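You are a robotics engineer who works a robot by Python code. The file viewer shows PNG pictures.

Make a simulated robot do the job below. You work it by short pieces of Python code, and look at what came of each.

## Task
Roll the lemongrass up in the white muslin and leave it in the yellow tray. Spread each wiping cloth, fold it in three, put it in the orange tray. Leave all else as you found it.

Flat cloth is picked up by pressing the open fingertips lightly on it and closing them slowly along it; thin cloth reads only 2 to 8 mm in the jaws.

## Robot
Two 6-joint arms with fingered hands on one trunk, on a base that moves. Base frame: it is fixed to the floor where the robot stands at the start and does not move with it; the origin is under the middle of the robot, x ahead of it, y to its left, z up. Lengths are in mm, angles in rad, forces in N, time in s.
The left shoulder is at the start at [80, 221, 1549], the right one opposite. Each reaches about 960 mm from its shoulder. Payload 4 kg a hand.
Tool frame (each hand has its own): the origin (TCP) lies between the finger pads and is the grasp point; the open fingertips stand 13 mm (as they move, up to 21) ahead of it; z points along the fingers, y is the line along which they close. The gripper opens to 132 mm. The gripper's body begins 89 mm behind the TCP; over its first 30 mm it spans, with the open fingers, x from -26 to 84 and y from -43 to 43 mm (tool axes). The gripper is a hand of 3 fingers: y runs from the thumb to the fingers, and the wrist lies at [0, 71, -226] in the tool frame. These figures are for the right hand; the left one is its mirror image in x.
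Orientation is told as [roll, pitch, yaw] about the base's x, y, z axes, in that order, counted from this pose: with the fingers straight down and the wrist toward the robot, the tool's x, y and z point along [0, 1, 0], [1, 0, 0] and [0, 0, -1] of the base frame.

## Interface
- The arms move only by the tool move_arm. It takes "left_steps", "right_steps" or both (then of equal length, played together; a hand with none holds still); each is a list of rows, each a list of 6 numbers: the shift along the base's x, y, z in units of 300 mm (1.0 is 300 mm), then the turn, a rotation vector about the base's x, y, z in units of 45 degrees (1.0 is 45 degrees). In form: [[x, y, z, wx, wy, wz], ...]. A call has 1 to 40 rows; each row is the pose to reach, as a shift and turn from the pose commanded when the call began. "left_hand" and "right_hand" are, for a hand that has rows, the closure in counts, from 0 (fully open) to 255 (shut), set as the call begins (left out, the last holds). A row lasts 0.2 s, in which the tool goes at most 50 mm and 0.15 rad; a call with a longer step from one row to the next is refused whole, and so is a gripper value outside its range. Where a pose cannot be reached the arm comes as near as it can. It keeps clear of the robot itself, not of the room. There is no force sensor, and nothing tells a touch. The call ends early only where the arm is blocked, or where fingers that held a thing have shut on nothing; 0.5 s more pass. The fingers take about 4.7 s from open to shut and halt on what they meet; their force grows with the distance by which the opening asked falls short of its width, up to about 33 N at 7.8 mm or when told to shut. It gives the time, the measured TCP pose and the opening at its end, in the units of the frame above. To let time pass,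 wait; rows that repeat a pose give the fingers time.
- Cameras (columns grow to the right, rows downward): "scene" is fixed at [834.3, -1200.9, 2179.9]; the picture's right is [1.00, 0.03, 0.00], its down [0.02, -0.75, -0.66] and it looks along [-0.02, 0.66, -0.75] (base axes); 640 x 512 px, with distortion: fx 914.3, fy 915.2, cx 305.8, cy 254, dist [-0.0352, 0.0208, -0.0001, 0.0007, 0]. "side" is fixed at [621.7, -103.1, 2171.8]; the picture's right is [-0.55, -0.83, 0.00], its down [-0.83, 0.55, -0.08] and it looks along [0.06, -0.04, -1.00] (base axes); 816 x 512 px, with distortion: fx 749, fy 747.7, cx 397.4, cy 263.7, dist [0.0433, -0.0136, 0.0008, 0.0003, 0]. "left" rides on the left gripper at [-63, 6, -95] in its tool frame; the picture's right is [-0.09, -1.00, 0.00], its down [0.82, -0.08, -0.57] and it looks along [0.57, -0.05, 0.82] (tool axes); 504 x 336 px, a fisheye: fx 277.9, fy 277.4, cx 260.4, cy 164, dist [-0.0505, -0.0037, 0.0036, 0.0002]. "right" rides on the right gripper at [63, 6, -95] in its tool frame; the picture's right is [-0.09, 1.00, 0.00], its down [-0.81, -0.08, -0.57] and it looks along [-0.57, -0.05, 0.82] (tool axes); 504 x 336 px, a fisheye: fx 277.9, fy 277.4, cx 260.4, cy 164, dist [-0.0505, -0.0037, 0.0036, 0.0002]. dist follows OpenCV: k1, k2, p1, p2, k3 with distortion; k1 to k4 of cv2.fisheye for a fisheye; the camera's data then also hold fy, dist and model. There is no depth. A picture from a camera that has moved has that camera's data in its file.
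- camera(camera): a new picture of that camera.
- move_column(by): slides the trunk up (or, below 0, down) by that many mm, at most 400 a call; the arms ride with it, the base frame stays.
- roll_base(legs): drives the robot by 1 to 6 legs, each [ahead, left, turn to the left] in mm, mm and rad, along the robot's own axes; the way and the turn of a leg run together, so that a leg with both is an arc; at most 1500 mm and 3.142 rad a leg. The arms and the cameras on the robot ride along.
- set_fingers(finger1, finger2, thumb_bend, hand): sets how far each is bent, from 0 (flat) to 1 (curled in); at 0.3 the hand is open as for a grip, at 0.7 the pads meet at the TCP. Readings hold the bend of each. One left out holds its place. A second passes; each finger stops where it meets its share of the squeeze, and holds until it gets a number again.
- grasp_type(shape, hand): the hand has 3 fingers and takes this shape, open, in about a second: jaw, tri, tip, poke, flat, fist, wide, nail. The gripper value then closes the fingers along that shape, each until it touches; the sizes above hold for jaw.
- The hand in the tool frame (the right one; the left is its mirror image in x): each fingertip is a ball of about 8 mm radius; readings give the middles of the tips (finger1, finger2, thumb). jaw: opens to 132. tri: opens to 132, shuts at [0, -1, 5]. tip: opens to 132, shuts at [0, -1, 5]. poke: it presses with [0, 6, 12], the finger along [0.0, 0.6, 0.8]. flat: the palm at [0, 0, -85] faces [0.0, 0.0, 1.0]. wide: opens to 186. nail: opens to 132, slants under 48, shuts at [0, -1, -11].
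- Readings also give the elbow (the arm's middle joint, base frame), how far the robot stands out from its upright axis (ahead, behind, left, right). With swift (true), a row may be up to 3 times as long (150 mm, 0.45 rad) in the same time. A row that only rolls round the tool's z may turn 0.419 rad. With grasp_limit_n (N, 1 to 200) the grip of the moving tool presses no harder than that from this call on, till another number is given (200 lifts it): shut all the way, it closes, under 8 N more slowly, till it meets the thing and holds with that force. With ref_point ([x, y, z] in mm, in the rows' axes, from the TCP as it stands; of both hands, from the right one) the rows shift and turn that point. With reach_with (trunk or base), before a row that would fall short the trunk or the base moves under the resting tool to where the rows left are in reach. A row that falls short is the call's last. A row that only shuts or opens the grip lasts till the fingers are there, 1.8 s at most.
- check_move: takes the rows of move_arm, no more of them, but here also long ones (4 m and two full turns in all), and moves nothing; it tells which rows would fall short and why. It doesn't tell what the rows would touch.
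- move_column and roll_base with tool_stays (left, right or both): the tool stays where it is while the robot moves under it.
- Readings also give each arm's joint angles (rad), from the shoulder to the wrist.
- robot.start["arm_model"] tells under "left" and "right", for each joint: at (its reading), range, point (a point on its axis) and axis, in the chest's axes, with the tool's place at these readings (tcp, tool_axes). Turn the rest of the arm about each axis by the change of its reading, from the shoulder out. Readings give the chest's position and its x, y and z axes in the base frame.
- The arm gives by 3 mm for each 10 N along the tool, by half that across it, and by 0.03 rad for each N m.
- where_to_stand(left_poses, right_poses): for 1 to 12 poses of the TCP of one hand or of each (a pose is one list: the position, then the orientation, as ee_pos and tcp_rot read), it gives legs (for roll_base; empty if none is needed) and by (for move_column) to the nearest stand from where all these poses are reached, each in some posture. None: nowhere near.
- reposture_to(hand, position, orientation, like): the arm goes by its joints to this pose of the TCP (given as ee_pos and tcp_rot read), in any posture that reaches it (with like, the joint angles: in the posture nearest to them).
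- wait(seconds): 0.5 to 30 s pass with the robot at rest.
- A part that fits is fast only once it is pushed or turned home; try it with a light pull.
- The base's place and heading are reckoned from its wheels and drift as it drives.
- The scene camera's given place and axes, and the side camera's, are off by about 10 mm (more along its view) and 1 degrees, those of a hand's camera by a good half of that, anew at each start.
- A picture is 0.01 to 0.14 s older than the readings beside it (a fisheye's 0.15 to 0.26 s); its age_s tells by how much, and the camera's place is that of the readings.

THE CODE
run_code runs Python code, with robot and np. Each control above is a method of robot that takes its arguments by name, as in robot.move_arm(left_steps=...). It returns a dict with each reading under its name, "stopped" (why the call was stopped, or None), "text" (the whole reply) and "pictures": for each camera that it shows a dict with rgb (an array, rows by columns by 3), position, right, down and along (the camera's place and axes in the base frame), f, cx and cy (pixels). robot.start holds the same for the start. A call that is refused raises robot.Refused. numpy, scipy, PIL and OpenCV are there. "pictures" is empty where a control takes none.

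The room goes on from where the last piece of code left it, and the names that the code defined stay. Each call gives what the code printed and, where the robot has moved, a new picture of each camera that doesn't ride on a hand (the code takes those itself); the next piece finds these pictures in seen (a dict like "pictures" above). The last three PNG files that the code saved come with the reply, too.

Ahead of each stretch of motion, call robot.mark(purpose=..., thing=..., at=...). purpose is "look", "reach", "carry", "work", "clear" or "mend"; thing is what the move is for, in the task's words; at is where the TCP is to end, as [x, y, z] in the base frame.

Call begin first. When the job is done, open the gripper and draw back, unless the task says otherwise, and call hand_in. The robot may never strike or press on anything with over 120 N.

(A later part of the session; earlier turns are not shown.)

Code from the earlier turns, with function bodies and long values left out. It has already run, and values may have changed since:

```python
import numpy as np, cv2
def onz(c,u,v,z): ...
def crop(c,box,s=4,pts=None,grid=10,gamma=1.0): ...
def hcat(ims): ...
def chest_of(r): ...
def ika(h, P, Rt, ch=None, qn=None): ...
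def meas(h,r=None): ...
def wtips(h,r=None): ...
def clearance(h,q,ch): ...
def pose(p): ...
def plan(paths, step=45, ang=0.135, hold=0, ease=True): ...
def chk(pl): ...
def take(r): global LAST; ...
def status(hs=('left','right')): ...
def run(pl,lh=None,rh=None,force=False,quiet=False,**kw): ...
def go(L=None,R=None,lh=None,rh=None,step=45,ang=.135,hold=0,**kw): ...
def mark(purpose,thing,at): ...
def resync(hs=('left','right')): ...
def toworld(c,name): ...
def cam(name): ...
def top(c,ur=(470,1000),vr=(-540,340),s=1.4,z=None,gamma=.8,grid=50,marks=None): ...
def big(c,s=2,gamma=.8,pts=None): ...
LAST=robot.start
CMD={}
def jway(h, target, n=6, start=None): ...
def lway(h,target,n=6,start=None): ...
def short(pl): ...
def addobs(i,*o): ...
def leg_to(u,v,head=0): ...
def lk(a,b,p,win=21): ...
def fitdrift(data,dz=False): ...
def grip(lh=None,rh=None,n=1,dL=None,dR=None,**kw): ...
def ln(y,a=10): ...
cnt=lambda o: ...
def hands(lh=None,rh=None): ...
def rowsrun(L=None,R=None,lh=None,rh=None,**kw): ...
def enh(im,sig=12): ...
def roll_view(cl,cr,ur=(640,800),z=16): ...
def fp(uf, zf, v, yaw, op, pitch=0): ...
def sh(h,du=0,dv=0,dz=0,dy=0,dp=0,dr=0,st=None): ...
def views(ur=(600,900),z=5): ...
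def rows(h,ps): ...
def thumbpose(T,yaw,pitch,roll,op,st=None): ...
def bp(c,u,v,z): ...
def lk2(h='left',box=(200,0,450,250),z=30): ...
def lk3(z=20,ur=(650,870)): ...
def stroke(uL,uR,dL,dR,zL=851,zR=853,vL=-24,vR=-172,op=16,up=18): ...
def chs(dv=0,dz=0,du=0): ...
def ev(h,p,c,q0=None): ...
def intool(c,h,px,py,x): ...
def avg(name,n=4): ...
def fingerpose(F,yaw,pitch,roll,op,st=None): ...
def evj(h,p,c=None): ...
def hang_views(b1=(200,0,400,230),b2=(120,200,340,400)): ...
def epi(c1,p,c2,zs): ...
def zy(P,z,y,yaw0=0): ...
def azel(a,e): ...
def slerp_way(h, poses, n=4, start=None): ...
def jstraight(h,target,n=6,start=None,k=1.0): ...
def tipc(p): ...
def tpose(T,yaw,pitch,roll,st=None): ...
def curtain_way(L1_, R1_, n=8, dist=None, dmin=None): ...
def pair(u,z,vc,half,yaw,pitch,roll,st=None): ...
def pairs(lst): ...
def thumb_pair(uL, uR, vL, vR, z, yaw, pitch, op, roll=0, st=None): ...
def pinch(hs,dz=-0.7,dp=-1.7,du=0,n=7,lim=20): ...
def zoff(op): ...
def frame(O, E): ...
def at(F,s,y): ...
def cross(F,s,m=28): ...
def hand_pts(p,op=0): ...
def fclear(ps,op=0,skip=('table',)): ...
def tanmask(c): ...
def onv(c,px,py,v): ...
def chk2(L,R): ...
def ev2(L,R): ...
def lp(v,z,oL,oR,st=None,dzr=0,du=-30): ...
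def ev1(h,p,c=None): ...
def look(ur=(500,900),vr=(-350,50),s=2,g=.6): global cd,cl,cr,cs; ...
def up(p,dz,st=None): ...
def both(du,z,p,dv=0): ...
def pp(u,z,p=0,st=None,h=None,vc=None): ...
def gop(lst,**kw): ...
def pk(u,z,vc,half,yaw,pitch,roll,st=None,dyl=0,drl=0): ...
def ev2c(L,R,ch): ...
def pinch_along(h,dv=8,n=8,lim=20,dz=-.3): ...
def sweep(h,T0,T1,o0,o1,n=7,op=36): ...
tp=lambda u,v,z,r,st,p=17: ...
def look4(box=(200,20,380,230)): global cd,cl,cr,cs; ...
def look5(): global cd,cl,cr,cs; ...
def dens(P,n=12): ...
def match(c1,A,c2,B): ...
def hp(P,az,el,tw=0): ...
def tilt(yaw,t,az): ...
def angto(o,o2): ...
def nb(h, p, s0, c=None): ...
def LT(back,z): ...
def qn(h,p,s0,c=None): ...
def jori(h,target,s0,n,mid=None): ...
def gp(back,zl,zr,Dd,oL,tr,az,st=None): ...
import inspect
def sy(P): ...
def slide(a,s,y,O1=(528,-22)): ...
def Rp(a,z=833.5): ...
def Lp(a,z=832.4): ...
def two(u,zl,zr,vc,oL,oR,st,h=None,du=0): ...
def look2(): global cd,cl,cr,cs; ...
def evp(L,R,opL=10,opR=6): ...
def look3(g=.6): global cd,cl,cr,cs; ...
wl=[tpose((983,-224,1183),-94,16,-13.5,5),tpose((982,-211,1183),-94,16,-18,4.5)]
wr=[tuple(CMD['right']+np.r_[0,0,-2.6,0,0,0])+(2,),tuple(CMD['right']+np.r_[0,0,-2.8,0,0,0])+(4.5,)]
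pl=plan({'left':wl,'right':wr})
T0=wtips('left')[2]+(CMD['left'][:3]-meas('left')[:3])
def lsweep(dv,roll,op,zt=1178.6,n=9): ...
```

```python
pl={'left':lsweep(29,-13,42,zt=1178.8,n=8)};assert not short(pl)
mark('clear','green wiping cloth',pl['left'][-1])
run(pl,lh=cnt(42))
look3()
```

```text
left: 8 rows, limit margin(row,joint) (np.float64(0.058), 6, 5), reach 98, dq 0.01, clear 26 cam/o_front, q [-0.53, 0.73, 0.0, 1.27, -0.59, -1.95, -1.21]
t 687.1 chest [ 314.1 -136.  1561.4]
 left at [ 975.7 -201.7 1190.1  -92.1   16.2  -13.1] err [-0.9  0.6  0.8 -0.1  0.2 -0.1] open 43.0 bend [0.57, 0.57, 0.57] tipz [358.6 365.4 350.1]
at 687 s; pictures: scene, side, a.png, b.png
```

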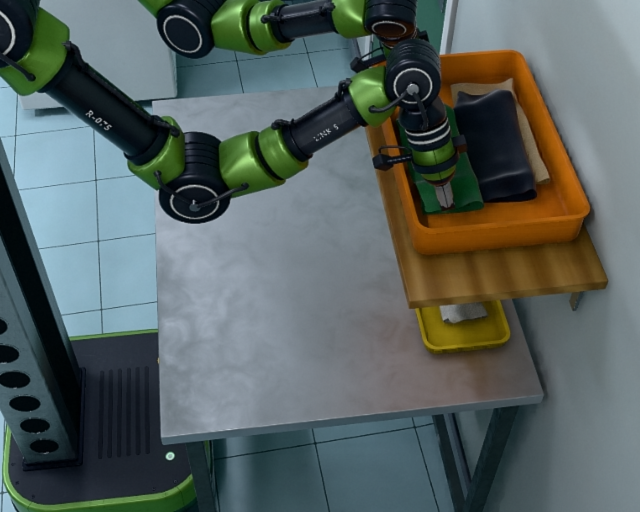

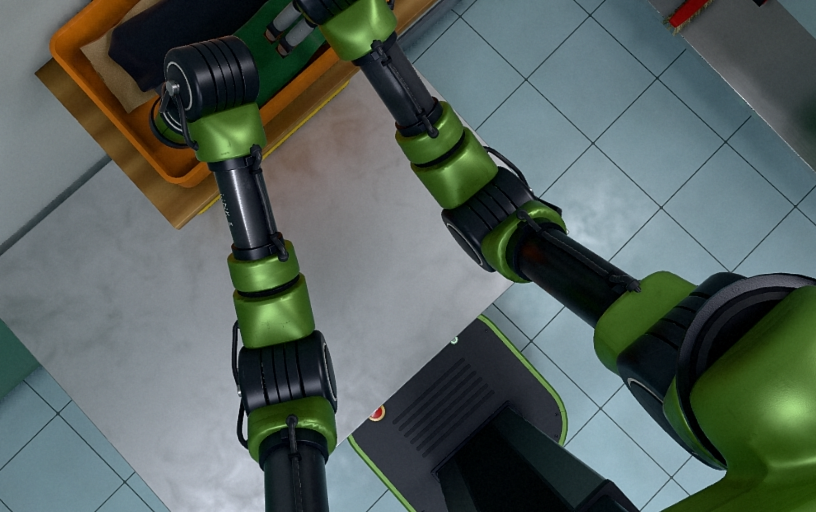

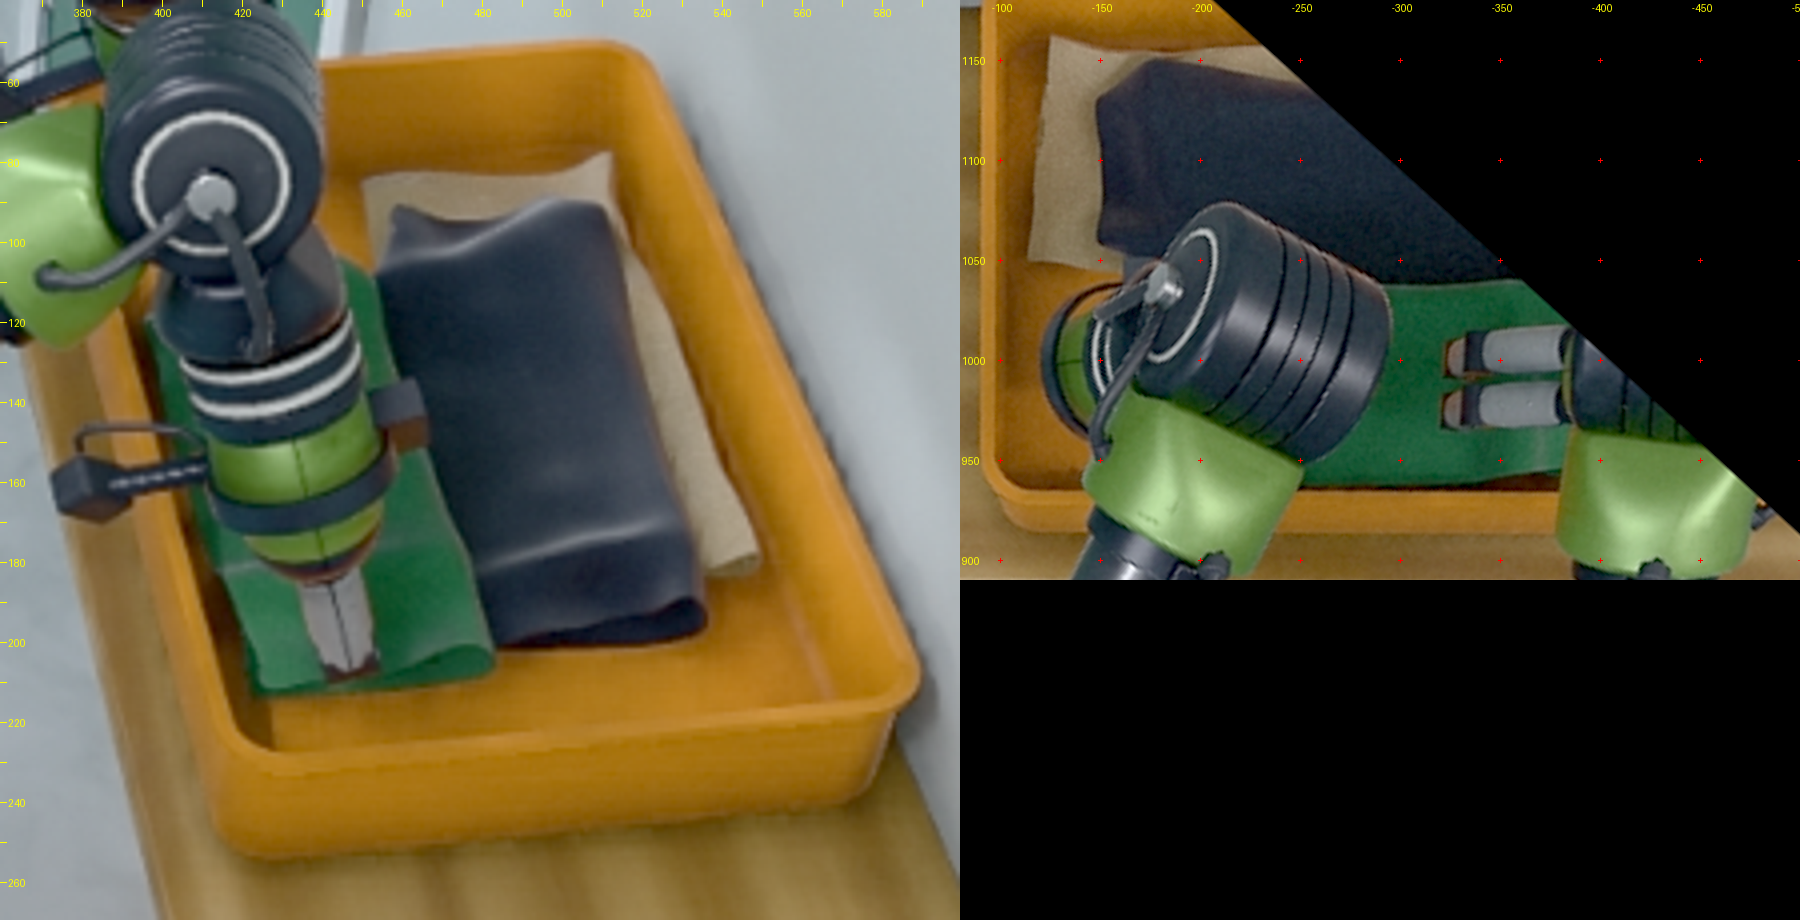

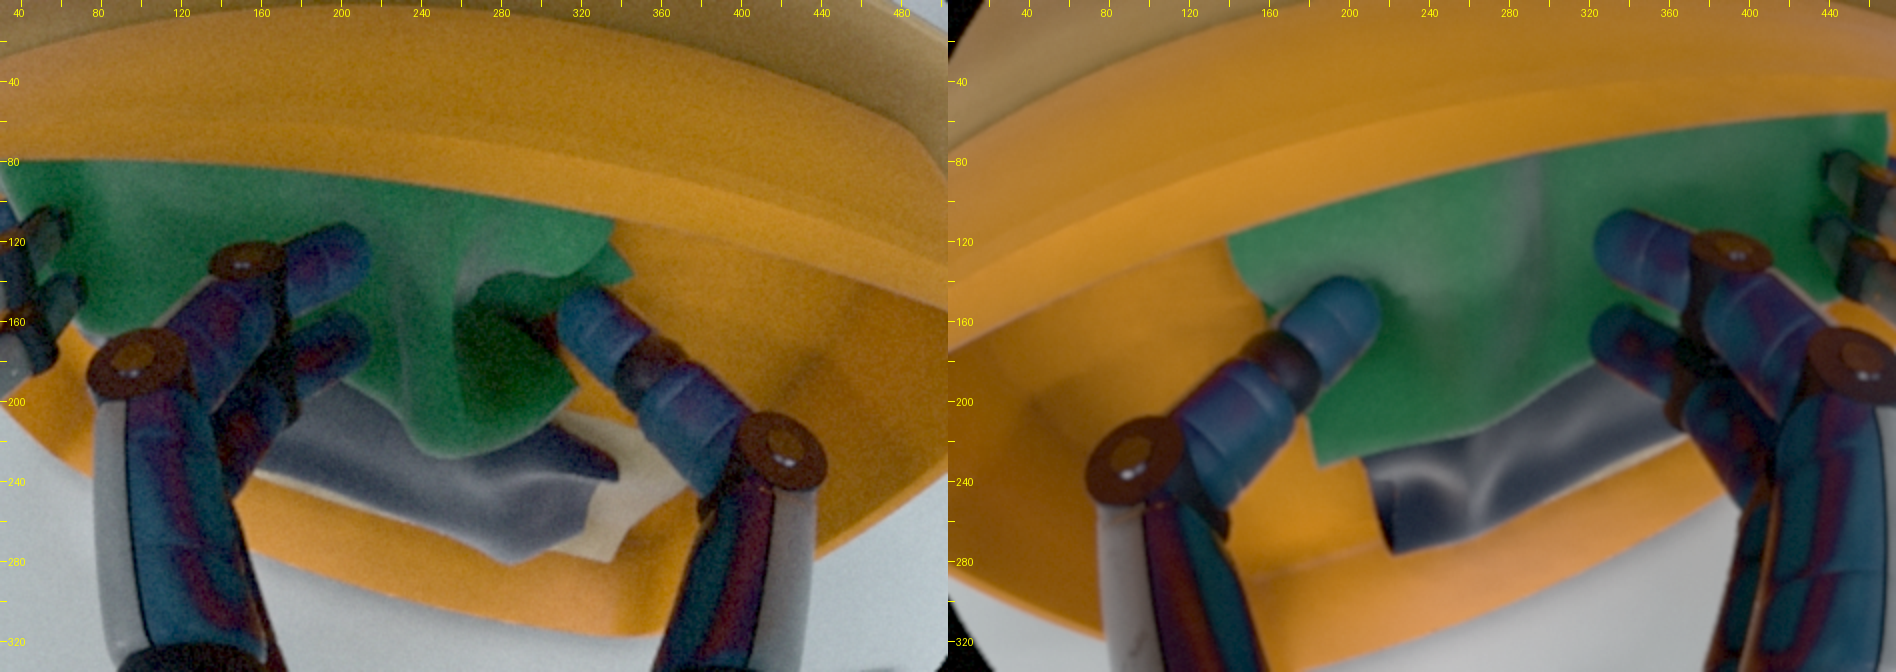

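```python
cl=avg('left',8);cr=avg('right')
crop(cl,(180,80,400,260),7,gamma=.55).save('a.png')
print(cl['position'],wtips('left').round(1).tolist())
for n,p in dict(near_top=(335,113),bot_corner=(345,136),e1=(305,137),e2=(272,139),notch=(258,158),bot_e=(272,153),far_corner=(318,192),far_e=(300,170),ridge_far=(250,228),ridge_mid=(240,160),ridge_near=(240,110)).items():
    print(n,[np.round(onz(cl,*p,z)[:2]).astype(int).tolist() for z in (1167,1175,1185,1195)])
top(cl,(920,1060),(-270,-110),6,z=1172,gamma=.55,grid=10).save('b.png')
```

```text
[ 881.8 -187.8 1266.4] [[962.8, -230.7, 1188.4], [986.5, -231.3, 1195.2], [979.3, -173.4, 1180.0]]
near_top [[961, -174], [955, -175], [947, -177], [939, -178]]
bot_corner [[974, -167], [966, -168], [957, -170], [948, -173]]
e1 [[980, -186], [972, -186], [962, -186], [952, -186]]
e2 [[986, -202], [977, -201], [967, -200], [957, -198]]
notch [[1003, -210], [994, -208], [981, -206], [969, -203]]
bot_e [[997, -202], [988, -201], [976, -199], [964, -198]]
far_corner [[1025, -171], [1013, -172], [999, -174], [985, -175]]
far_e [[1007, -185], [997, -185], [984, -185], [972, -186]]
ridge_far [[1099, -215], [1081, -213], [1059, -210], [1038, -207]]
ridge_mid [[1009, -220], [998, -218], [986, -214], [973, -211]]
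ridge_near [[970, -219], [963, -217], [954, -214], [945, -210]]
at 687 s; pictures: a.png, b.png
```

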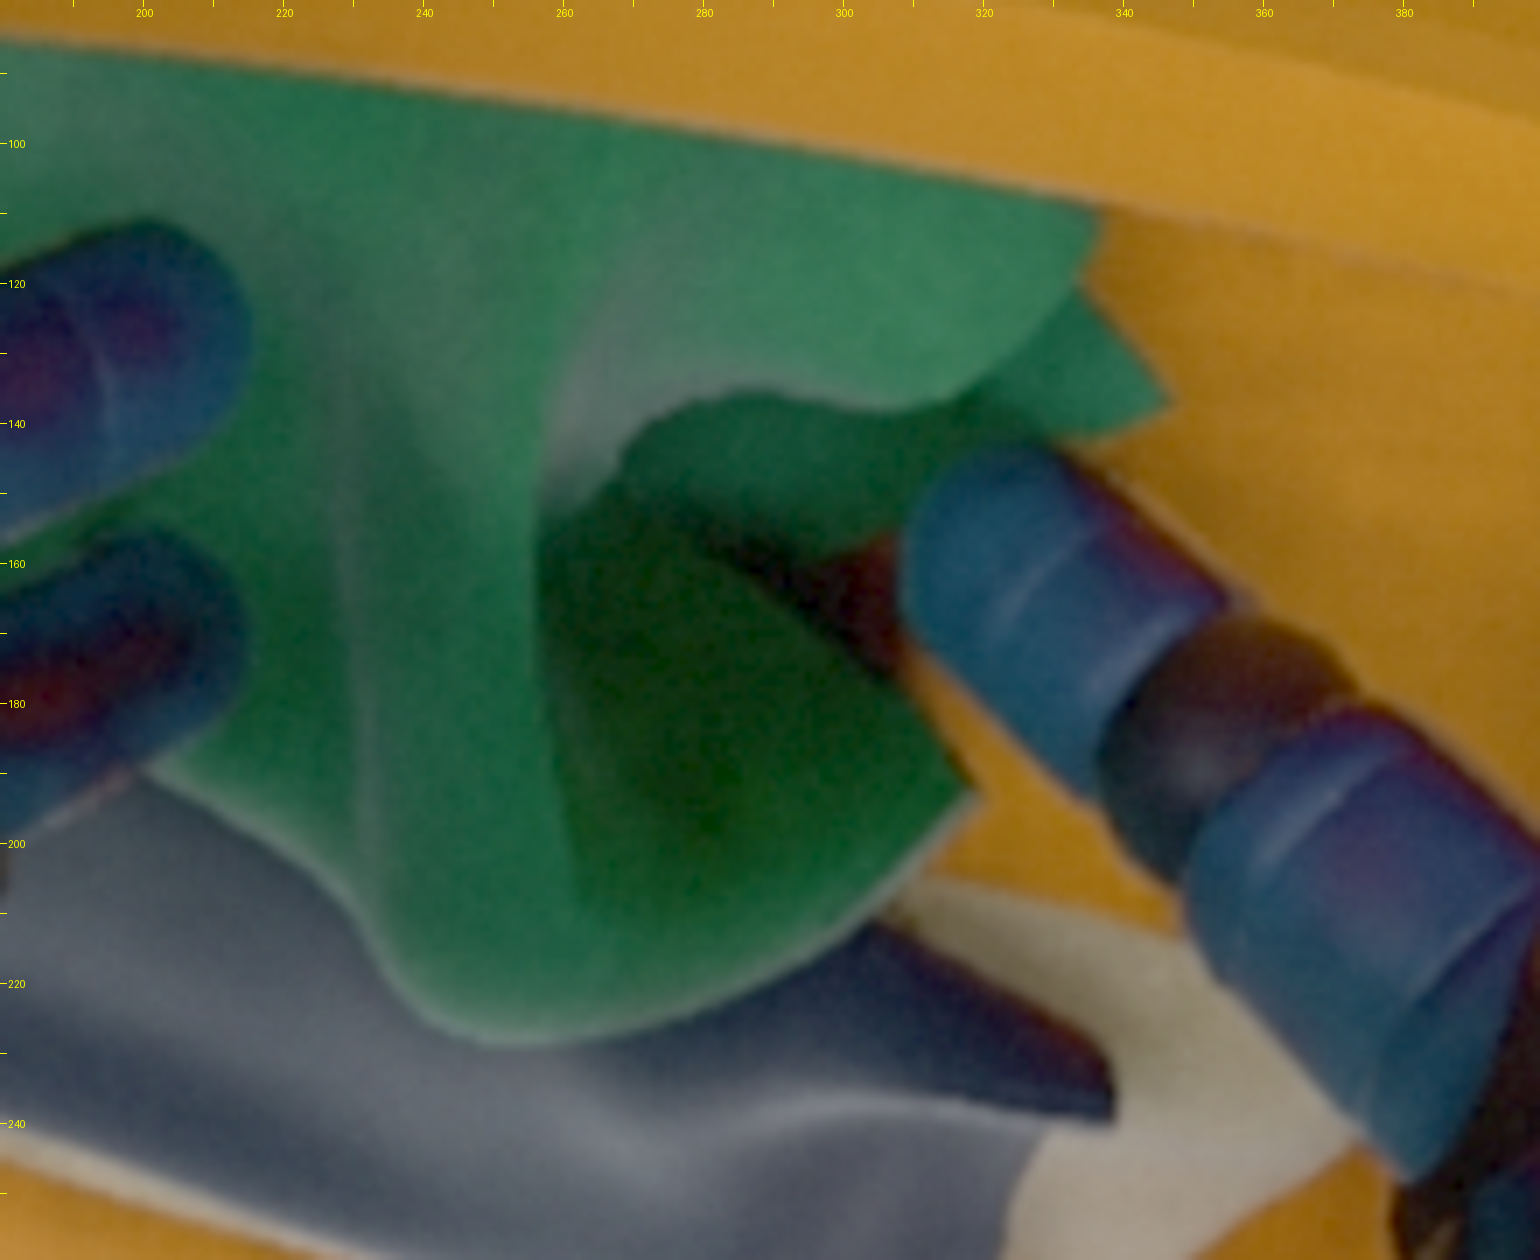

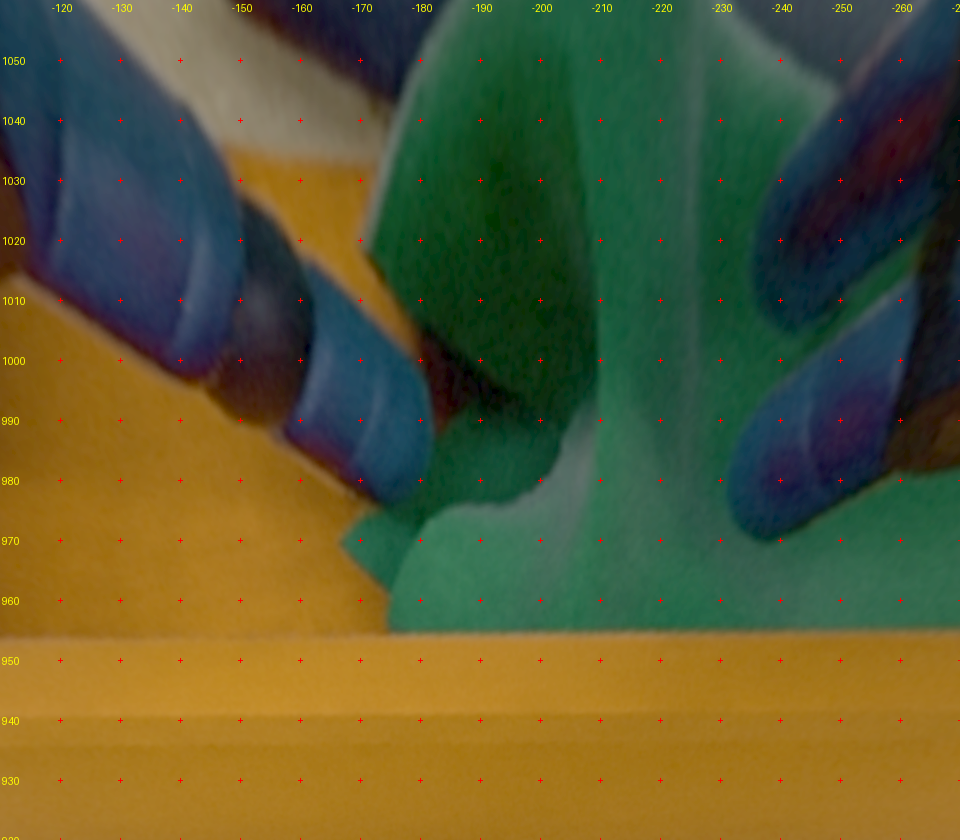

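```python
cl0=cl
for T,o,op in (((966,-192,1198),(-92,16,-16),42),((966,-192,1176),(-92,16,-16),42),((960,-170,1176),(-92,16,-14),42),((960,-170,1176),(-88,16,-14),42),((964,-168,1176),(-88,17,-12),42),((1008,-188,1176),(-96,18,-16),42),((1012,-168,1176),(-96,18,-13),42)):
    p=thumbpose(T,*o,op);print(T,o,evp(p,CMD['right'],op,44))
for T,o in (((980,-404,1176),(92,16,20)),((980,-404,1176),(92,16,15))):
    p=thumbpose(T,*o,44);print(T,o,evp(None,p,42,44))
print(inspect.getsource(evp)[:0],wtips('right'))
```

```text
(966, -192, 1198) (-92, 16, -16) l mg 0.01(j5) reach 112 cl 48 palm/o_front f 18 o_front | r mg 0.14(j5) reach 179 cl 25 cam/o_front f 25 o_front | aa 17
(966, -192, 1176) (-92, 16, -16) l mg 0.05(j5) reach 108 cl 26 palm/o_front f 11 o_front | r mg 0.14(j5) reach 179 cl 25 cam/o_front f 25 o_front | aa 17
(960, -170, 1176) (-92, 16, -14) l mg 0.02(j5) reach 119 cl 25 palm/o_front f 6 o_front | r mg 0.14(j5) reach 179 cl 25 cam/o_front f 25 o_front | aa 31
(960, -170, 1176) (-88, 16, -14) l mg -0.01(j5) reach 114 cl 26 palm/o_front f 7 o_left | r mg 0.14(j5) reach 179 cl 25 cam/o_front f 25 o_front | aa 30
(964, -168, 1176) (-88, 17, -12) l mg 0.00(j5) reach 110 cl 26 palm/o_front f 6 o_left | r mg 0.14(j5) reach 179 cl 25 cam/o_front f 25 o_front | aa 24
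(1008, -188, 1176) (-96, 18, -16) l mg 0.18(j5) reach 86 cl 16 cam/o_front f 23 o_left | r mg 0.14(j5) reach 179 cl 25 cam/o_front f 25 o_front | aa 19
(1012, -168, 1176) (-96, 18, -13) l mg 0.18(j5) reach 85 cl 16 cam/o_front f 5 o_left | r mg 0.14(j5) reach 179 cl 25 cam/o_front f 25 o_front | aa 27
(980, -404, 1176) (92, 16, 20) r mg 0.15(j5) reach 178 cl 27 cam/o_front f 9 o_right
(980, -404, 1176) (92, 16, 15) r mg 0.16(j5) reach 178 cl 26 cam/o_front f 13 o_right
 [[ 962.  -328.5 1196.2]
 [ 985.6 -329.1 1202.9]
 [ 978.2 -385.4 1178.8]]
at 687 s; pictures: none, as the robot has not moved
```

```python
p1=thumbpose((978,-176,1192),-93,16.5,-14,42,8);p2=thumbpose((971,-187,1203),-95,17.5,-17,42,10)
pl=plan({'left':[p1,p2]});assert not short(pl);print(evp(p2,CMD['right'],42,44))
mark('mend','green wiping cloth',p2)
run(pl)
cl=avg('left',8);cr=avg('right',8);cs=avg('scene')
hcat([crop(cl,(170,50,390,250),5,gamma=.55),crop(cr,(380,40,504,240),5,gamma=.55)]).save('a.png')
hcat([top(cl0,(920,1060),(-270,-110),5,z=1172,gamma=.55,grid=10),top(cl,(920,1060),(-270,-110),5,z=1172,gamma=.55,grid=10)]).save('b.png')
```

```text
l mg 0.04(j5) reach 123 cl 51 palm/o_front f 21 o_front | r mg 0.14(j5) reach 179 cl 25 cam/o_front f 25 o_front | aa 28
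left: 4 rows, limit margin(row,joint) (np.float64(0.041), 2, 5), reach 102, dq 0.04, clear 35 cam/o_front, q [-0.54, 0.7, 0.0, 1.4, -0.57, -1.96, -1.26]
t 688.4 chest [ 313.9 -135.9 1561.4]
 left at [ 965.1 -213.8 1215.4  -95.1   17.7  -16.8] err [-0.8  0.4  0.5 -0.1  0.2  0.2] open 43.0 bend [0.57, 0.57, 0.57] tipz [384.7 392.5 374.2]
at 688 s; pictures: scene, side, a.png, b.png
```

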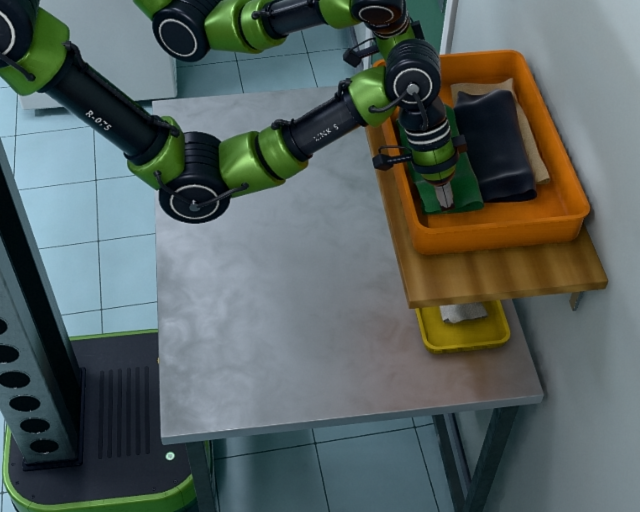

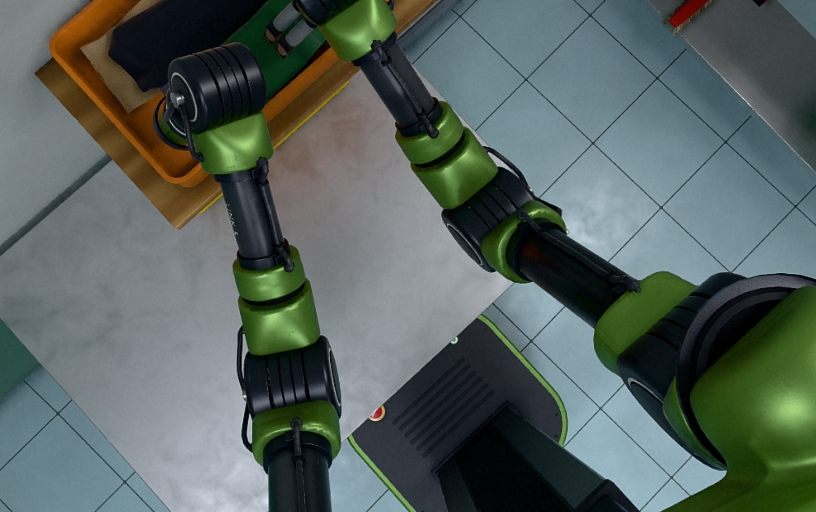

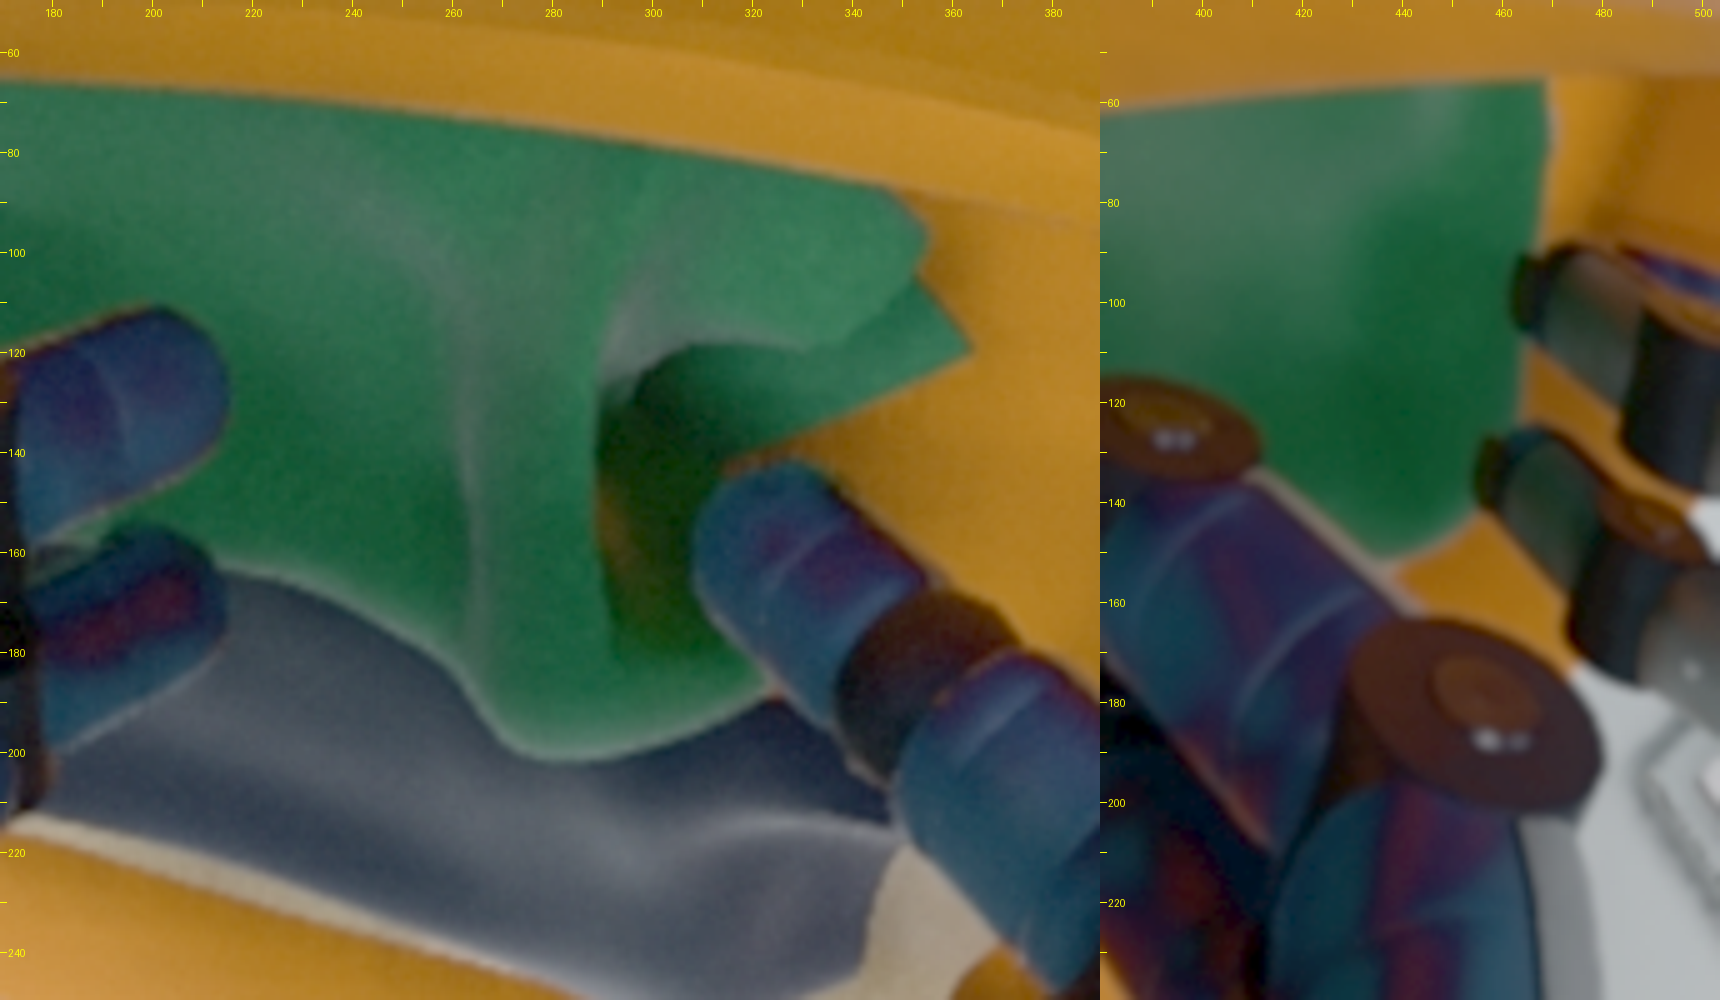

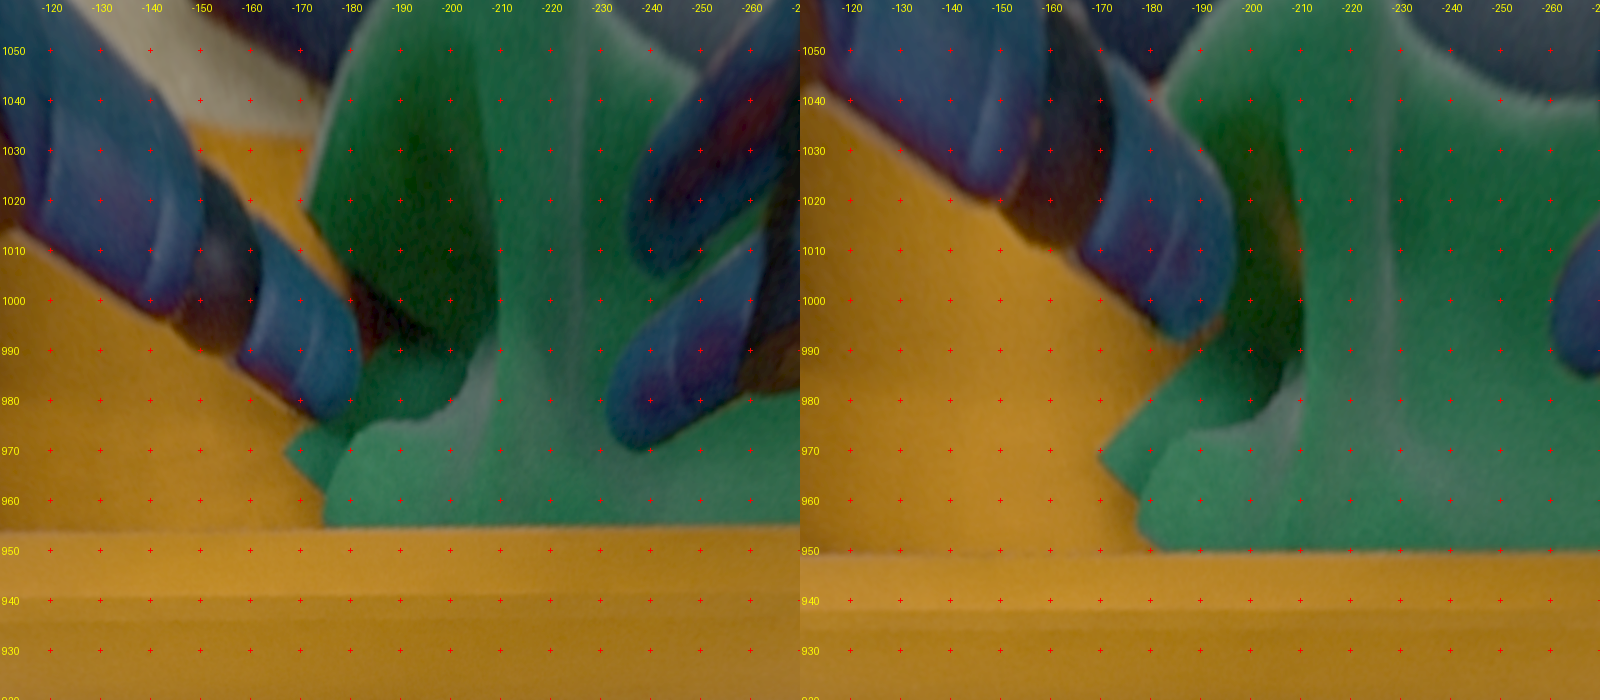

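```python
ch=chest_of(LAST);res=[]
q0=np.array(LAST['left_joint angles'])
for yaw in (-84,-88,-92,-96,-100):
  for pitch in (14,16,18,20):
    for roll in (-14,-18,-22,-26,-30):
      f=[];mg=[]
      for T in ((969,-197,1177),(959,-178,1177)):
        p=np.array(thumbpose(T,yaw,pitch,roll,42)[:6]);q,m,rs=ika('left',*pose(p),ch,q0)
        f.append(min(fclear([p],42,skip=('table','shelf'))[0],clearance('left',q,ch)[0]));mg.append(m)
      res.append((round(min(f),1),round(min(mg),3),yaw,pitch,roll))
print(sorted([r for r in res if r[1]>.02],reverse=True)[:12])
p=np.array(thumbpose((959,-178,1177),-92,16,-20,42)[:6]);print(hand_pts(p,42).round()[::2].tolist())
```

```text
[(np.float64(7.8), np.float64(0.03), -88, 18, -22), (np.float64(7.4), np.float64(0.021), -88, 20, -14), (np.float64(6.5), np.float64(0.034), -88, 20, -18), (np.float64(6.4), np.float64(0.048), -88, 20, -22), (np.float64(6.4), np.float64(0.034), -84, 20, -26), (np.float64(6.1), np.float64(0.066), -88, 20, -26), (np.float64(6.0), np.float64(0.047), -88, 18, -26), (np.float64(5.9), np.float64(0.029), -88, 16, -26), (np.float64(5.7), np.float64(0.044), -92, 14, -26), (np.float64(5.4), np.float64(0.029), -92, 14, -22), (np.float64(5.1), np.float64(0.061), -92, 16, -26), (np.float64(4.6), np.float64(0.021), -92, 16, -14)]
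[[959.0, -178.0, 1176.0], [943.0, -235.0, 1193.0], [948.0, -245.0, 1261.0], [953.0, -153.0, 1197.0], [934.0, -240.0, 1224.0]]
at 688 s; pictures: none, as the robot has not moved
```

```python
OL=(-89,18,-21)
a=thumbpose((970,-194,1188),-91,18,-20,42,8);b=thumbpose((970,-197,1175.8),*OL,42,5)
pl=plan({'left':[a,b]});assert not short(pl);print(evp(b,CMD['right'],42,44))
mark('mend','green wiping cloth',b)
run(pl);print(wtips('left').round(1))
look3()
```

```text
l mg 0.07(j5) reach 115 cl 24 palm/o_front f 17 o_front | r mg 0.14(j5) reach 178 cl 25 cam/o_front f 25 o_front | aa 32
left: 5 rows, limit margin(row,joint) (np.float64(0.046), 0, 5), reach 115, dq 0.04, clear 24 palm/o_front, q [-0.52, 0.68, 0.0, 1.36, -0.46, -1.94, -1.11]
t 689.8 chest [ 313.8 -135.7 1561.5]
 left at [ 966.7 -222.3 1191.6  -89.    18.4  -20.8] err [-0.8  0.9  1.2  0.   0.4  0.2] open 42.8 bend [0.57, 0.57, 0.57] tipz [364.1 371.5 347.6]
[[ 954.8 -251.7 1194. ]
 [ 978.3 -250.4 1201.3]
 [ 969.5 -195.7 1177.4]]
at 690 s; pictures: scene, side, a.png, b.png
```

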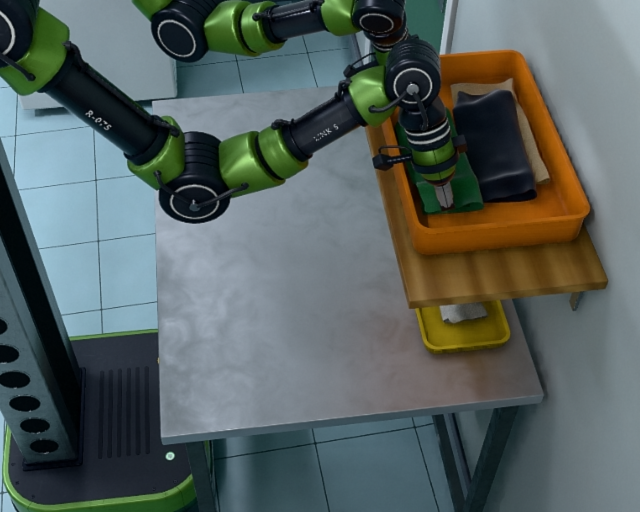

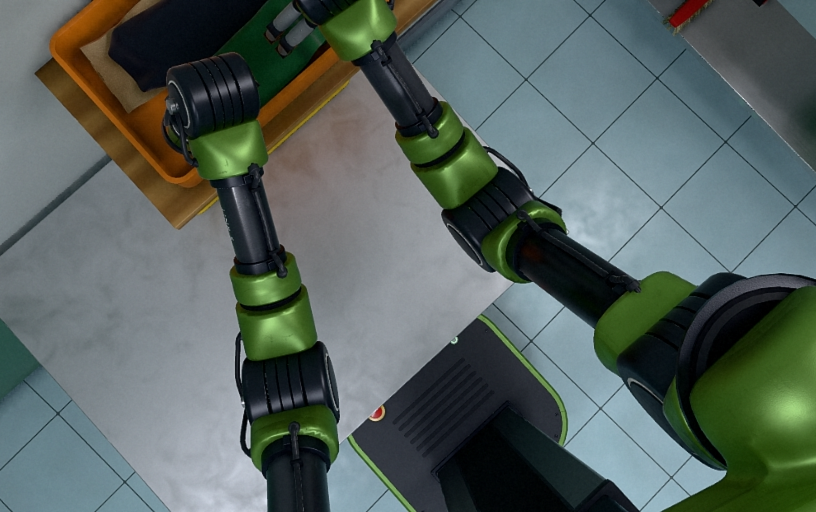

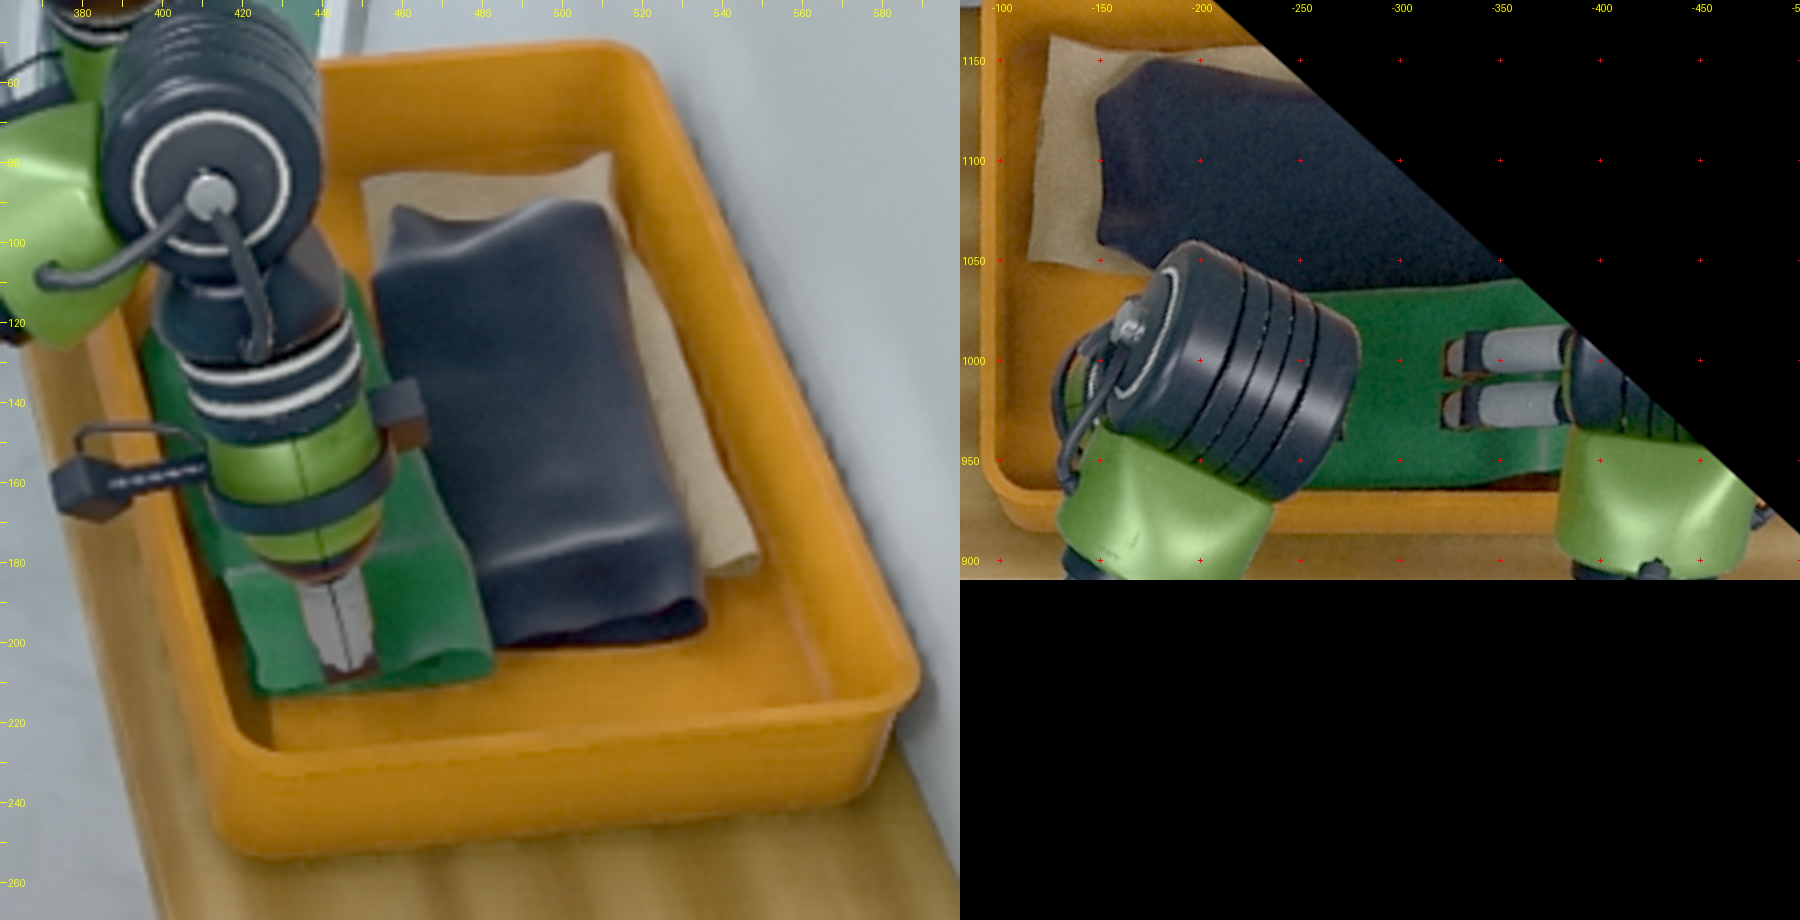

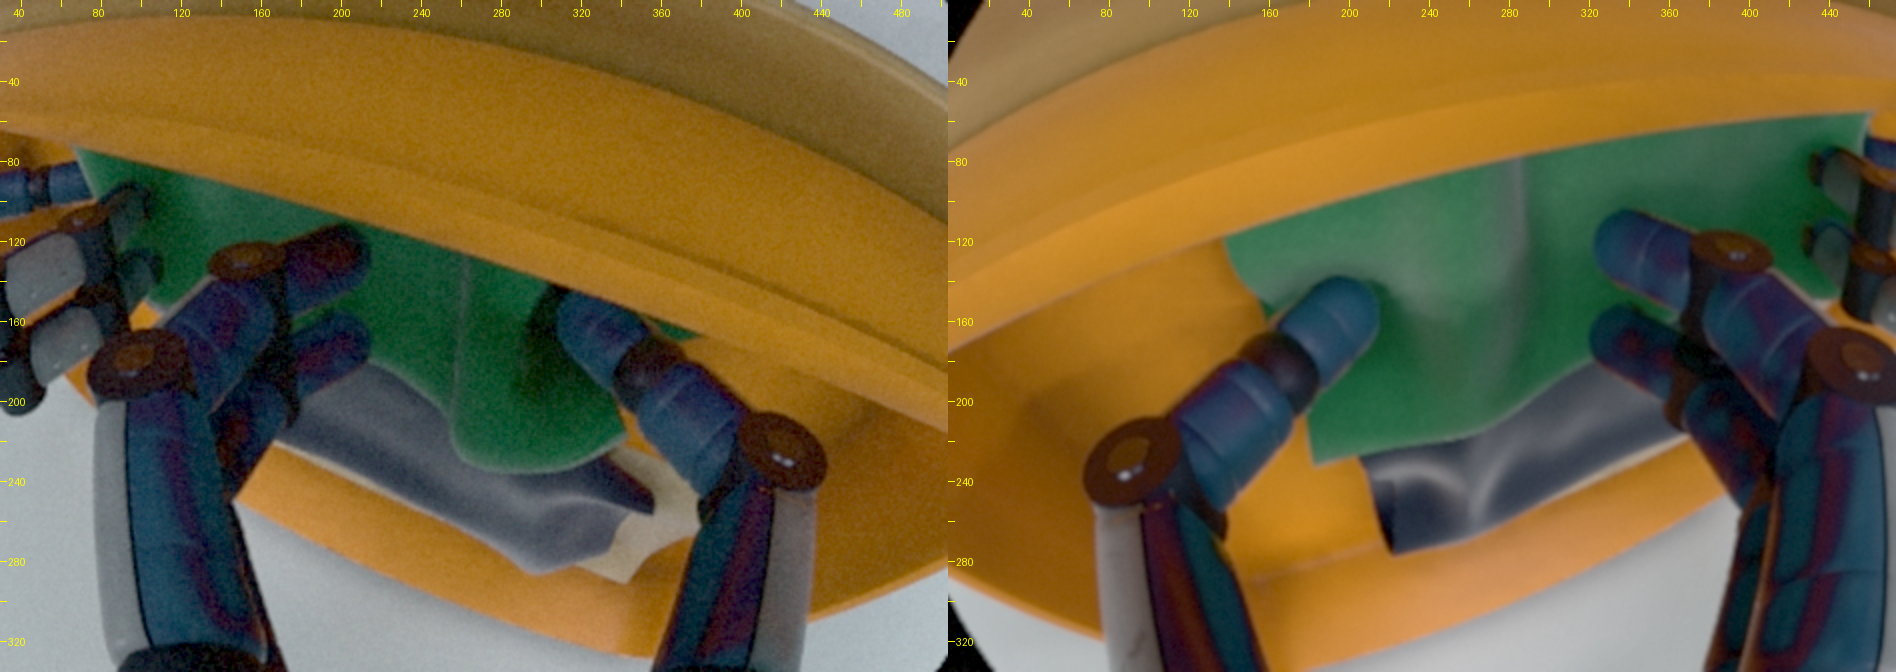

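```python
TR0=wtips('right')[2];TRc=np.array([980.3,-386,1175.2])
print(TR0,np.round(thumbpose(TRc,92,16,23,44)[:6],1),CMD['right'])
A=[0,.12,.3,.5,.7,.88,1]
L=[thumbpose((970-4*a,-197+20*a,1174.3),-89,18,-21+3*a,42)[:6] for a in A]
R=[thumbpose(TRc+[0,-18*a,-1.2],92,16,23-6*a,44)[:6] for a in A]
pl={'left':np.array(L),'right':np.array(R)};assert not short(pl)
print(evp(L[-1],R[-1],42,44))
mark('mend','green wiping cloth',L[-1])
run(pl);print(wtips('left').round(1)[2],wtips('right').round(1)[2])
look3()
```

```text
[ 978.1 -385.2 1178.7] [ 976.4 -359.4 1190.7   92.    16.    23. ] [ 976.5 -359.2 1190.7   92.    16.    23. ]
l mg 0.04(j5) reach 121 cl 23 palm/o_front f 10 o_left | r mg 0.16(j5) reach 177 cl 25 cam/o_front f 11 o_right | aa 34
left: 7 rows, limit margin(row,joint) (np.float64(0.044), 6, 5), reach 115, dq 0.01, clear 23 palm/o_front, q [-0.52, 0.66, 0.0, 1.39, -0.51, -1.96, -1.15]
right: 7 rows, limit margin(row,joint) (np.float64(0.146), 0, 5), reach 177, dq 0.02, clear 24 cam/o_front, q [0.03, 0.52, 0.0, 1.65, -0.41, -1.84, -1.71]
arm-arm 33
t 691.7 chest [ 313.  -135.9 1561.4]
 left at [ 962.7 -204.4 1189.9  -89.    18.1  -18.1] err [-1.  -0.5  2.3  0.   0.1 -0.1] open 42.1 bend [0.57, 0.57, 0.57] tipz [361.1 368.3 347.7]
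 right at [ 974.6 -374.  1189.4   92.3   15.8   16.8] err [-2.2  1.8  2.7  0.3 -0.2 -0.2] open 43.7 bend [0.56, 0.57, 0.57] tipz [359.7 366.2 348. ]
[ 964.6 -177.8 1177.5] [ 978.1 -402.5 1177.9]
at 692 s; pictures: scene, side, a.png, b.png
```

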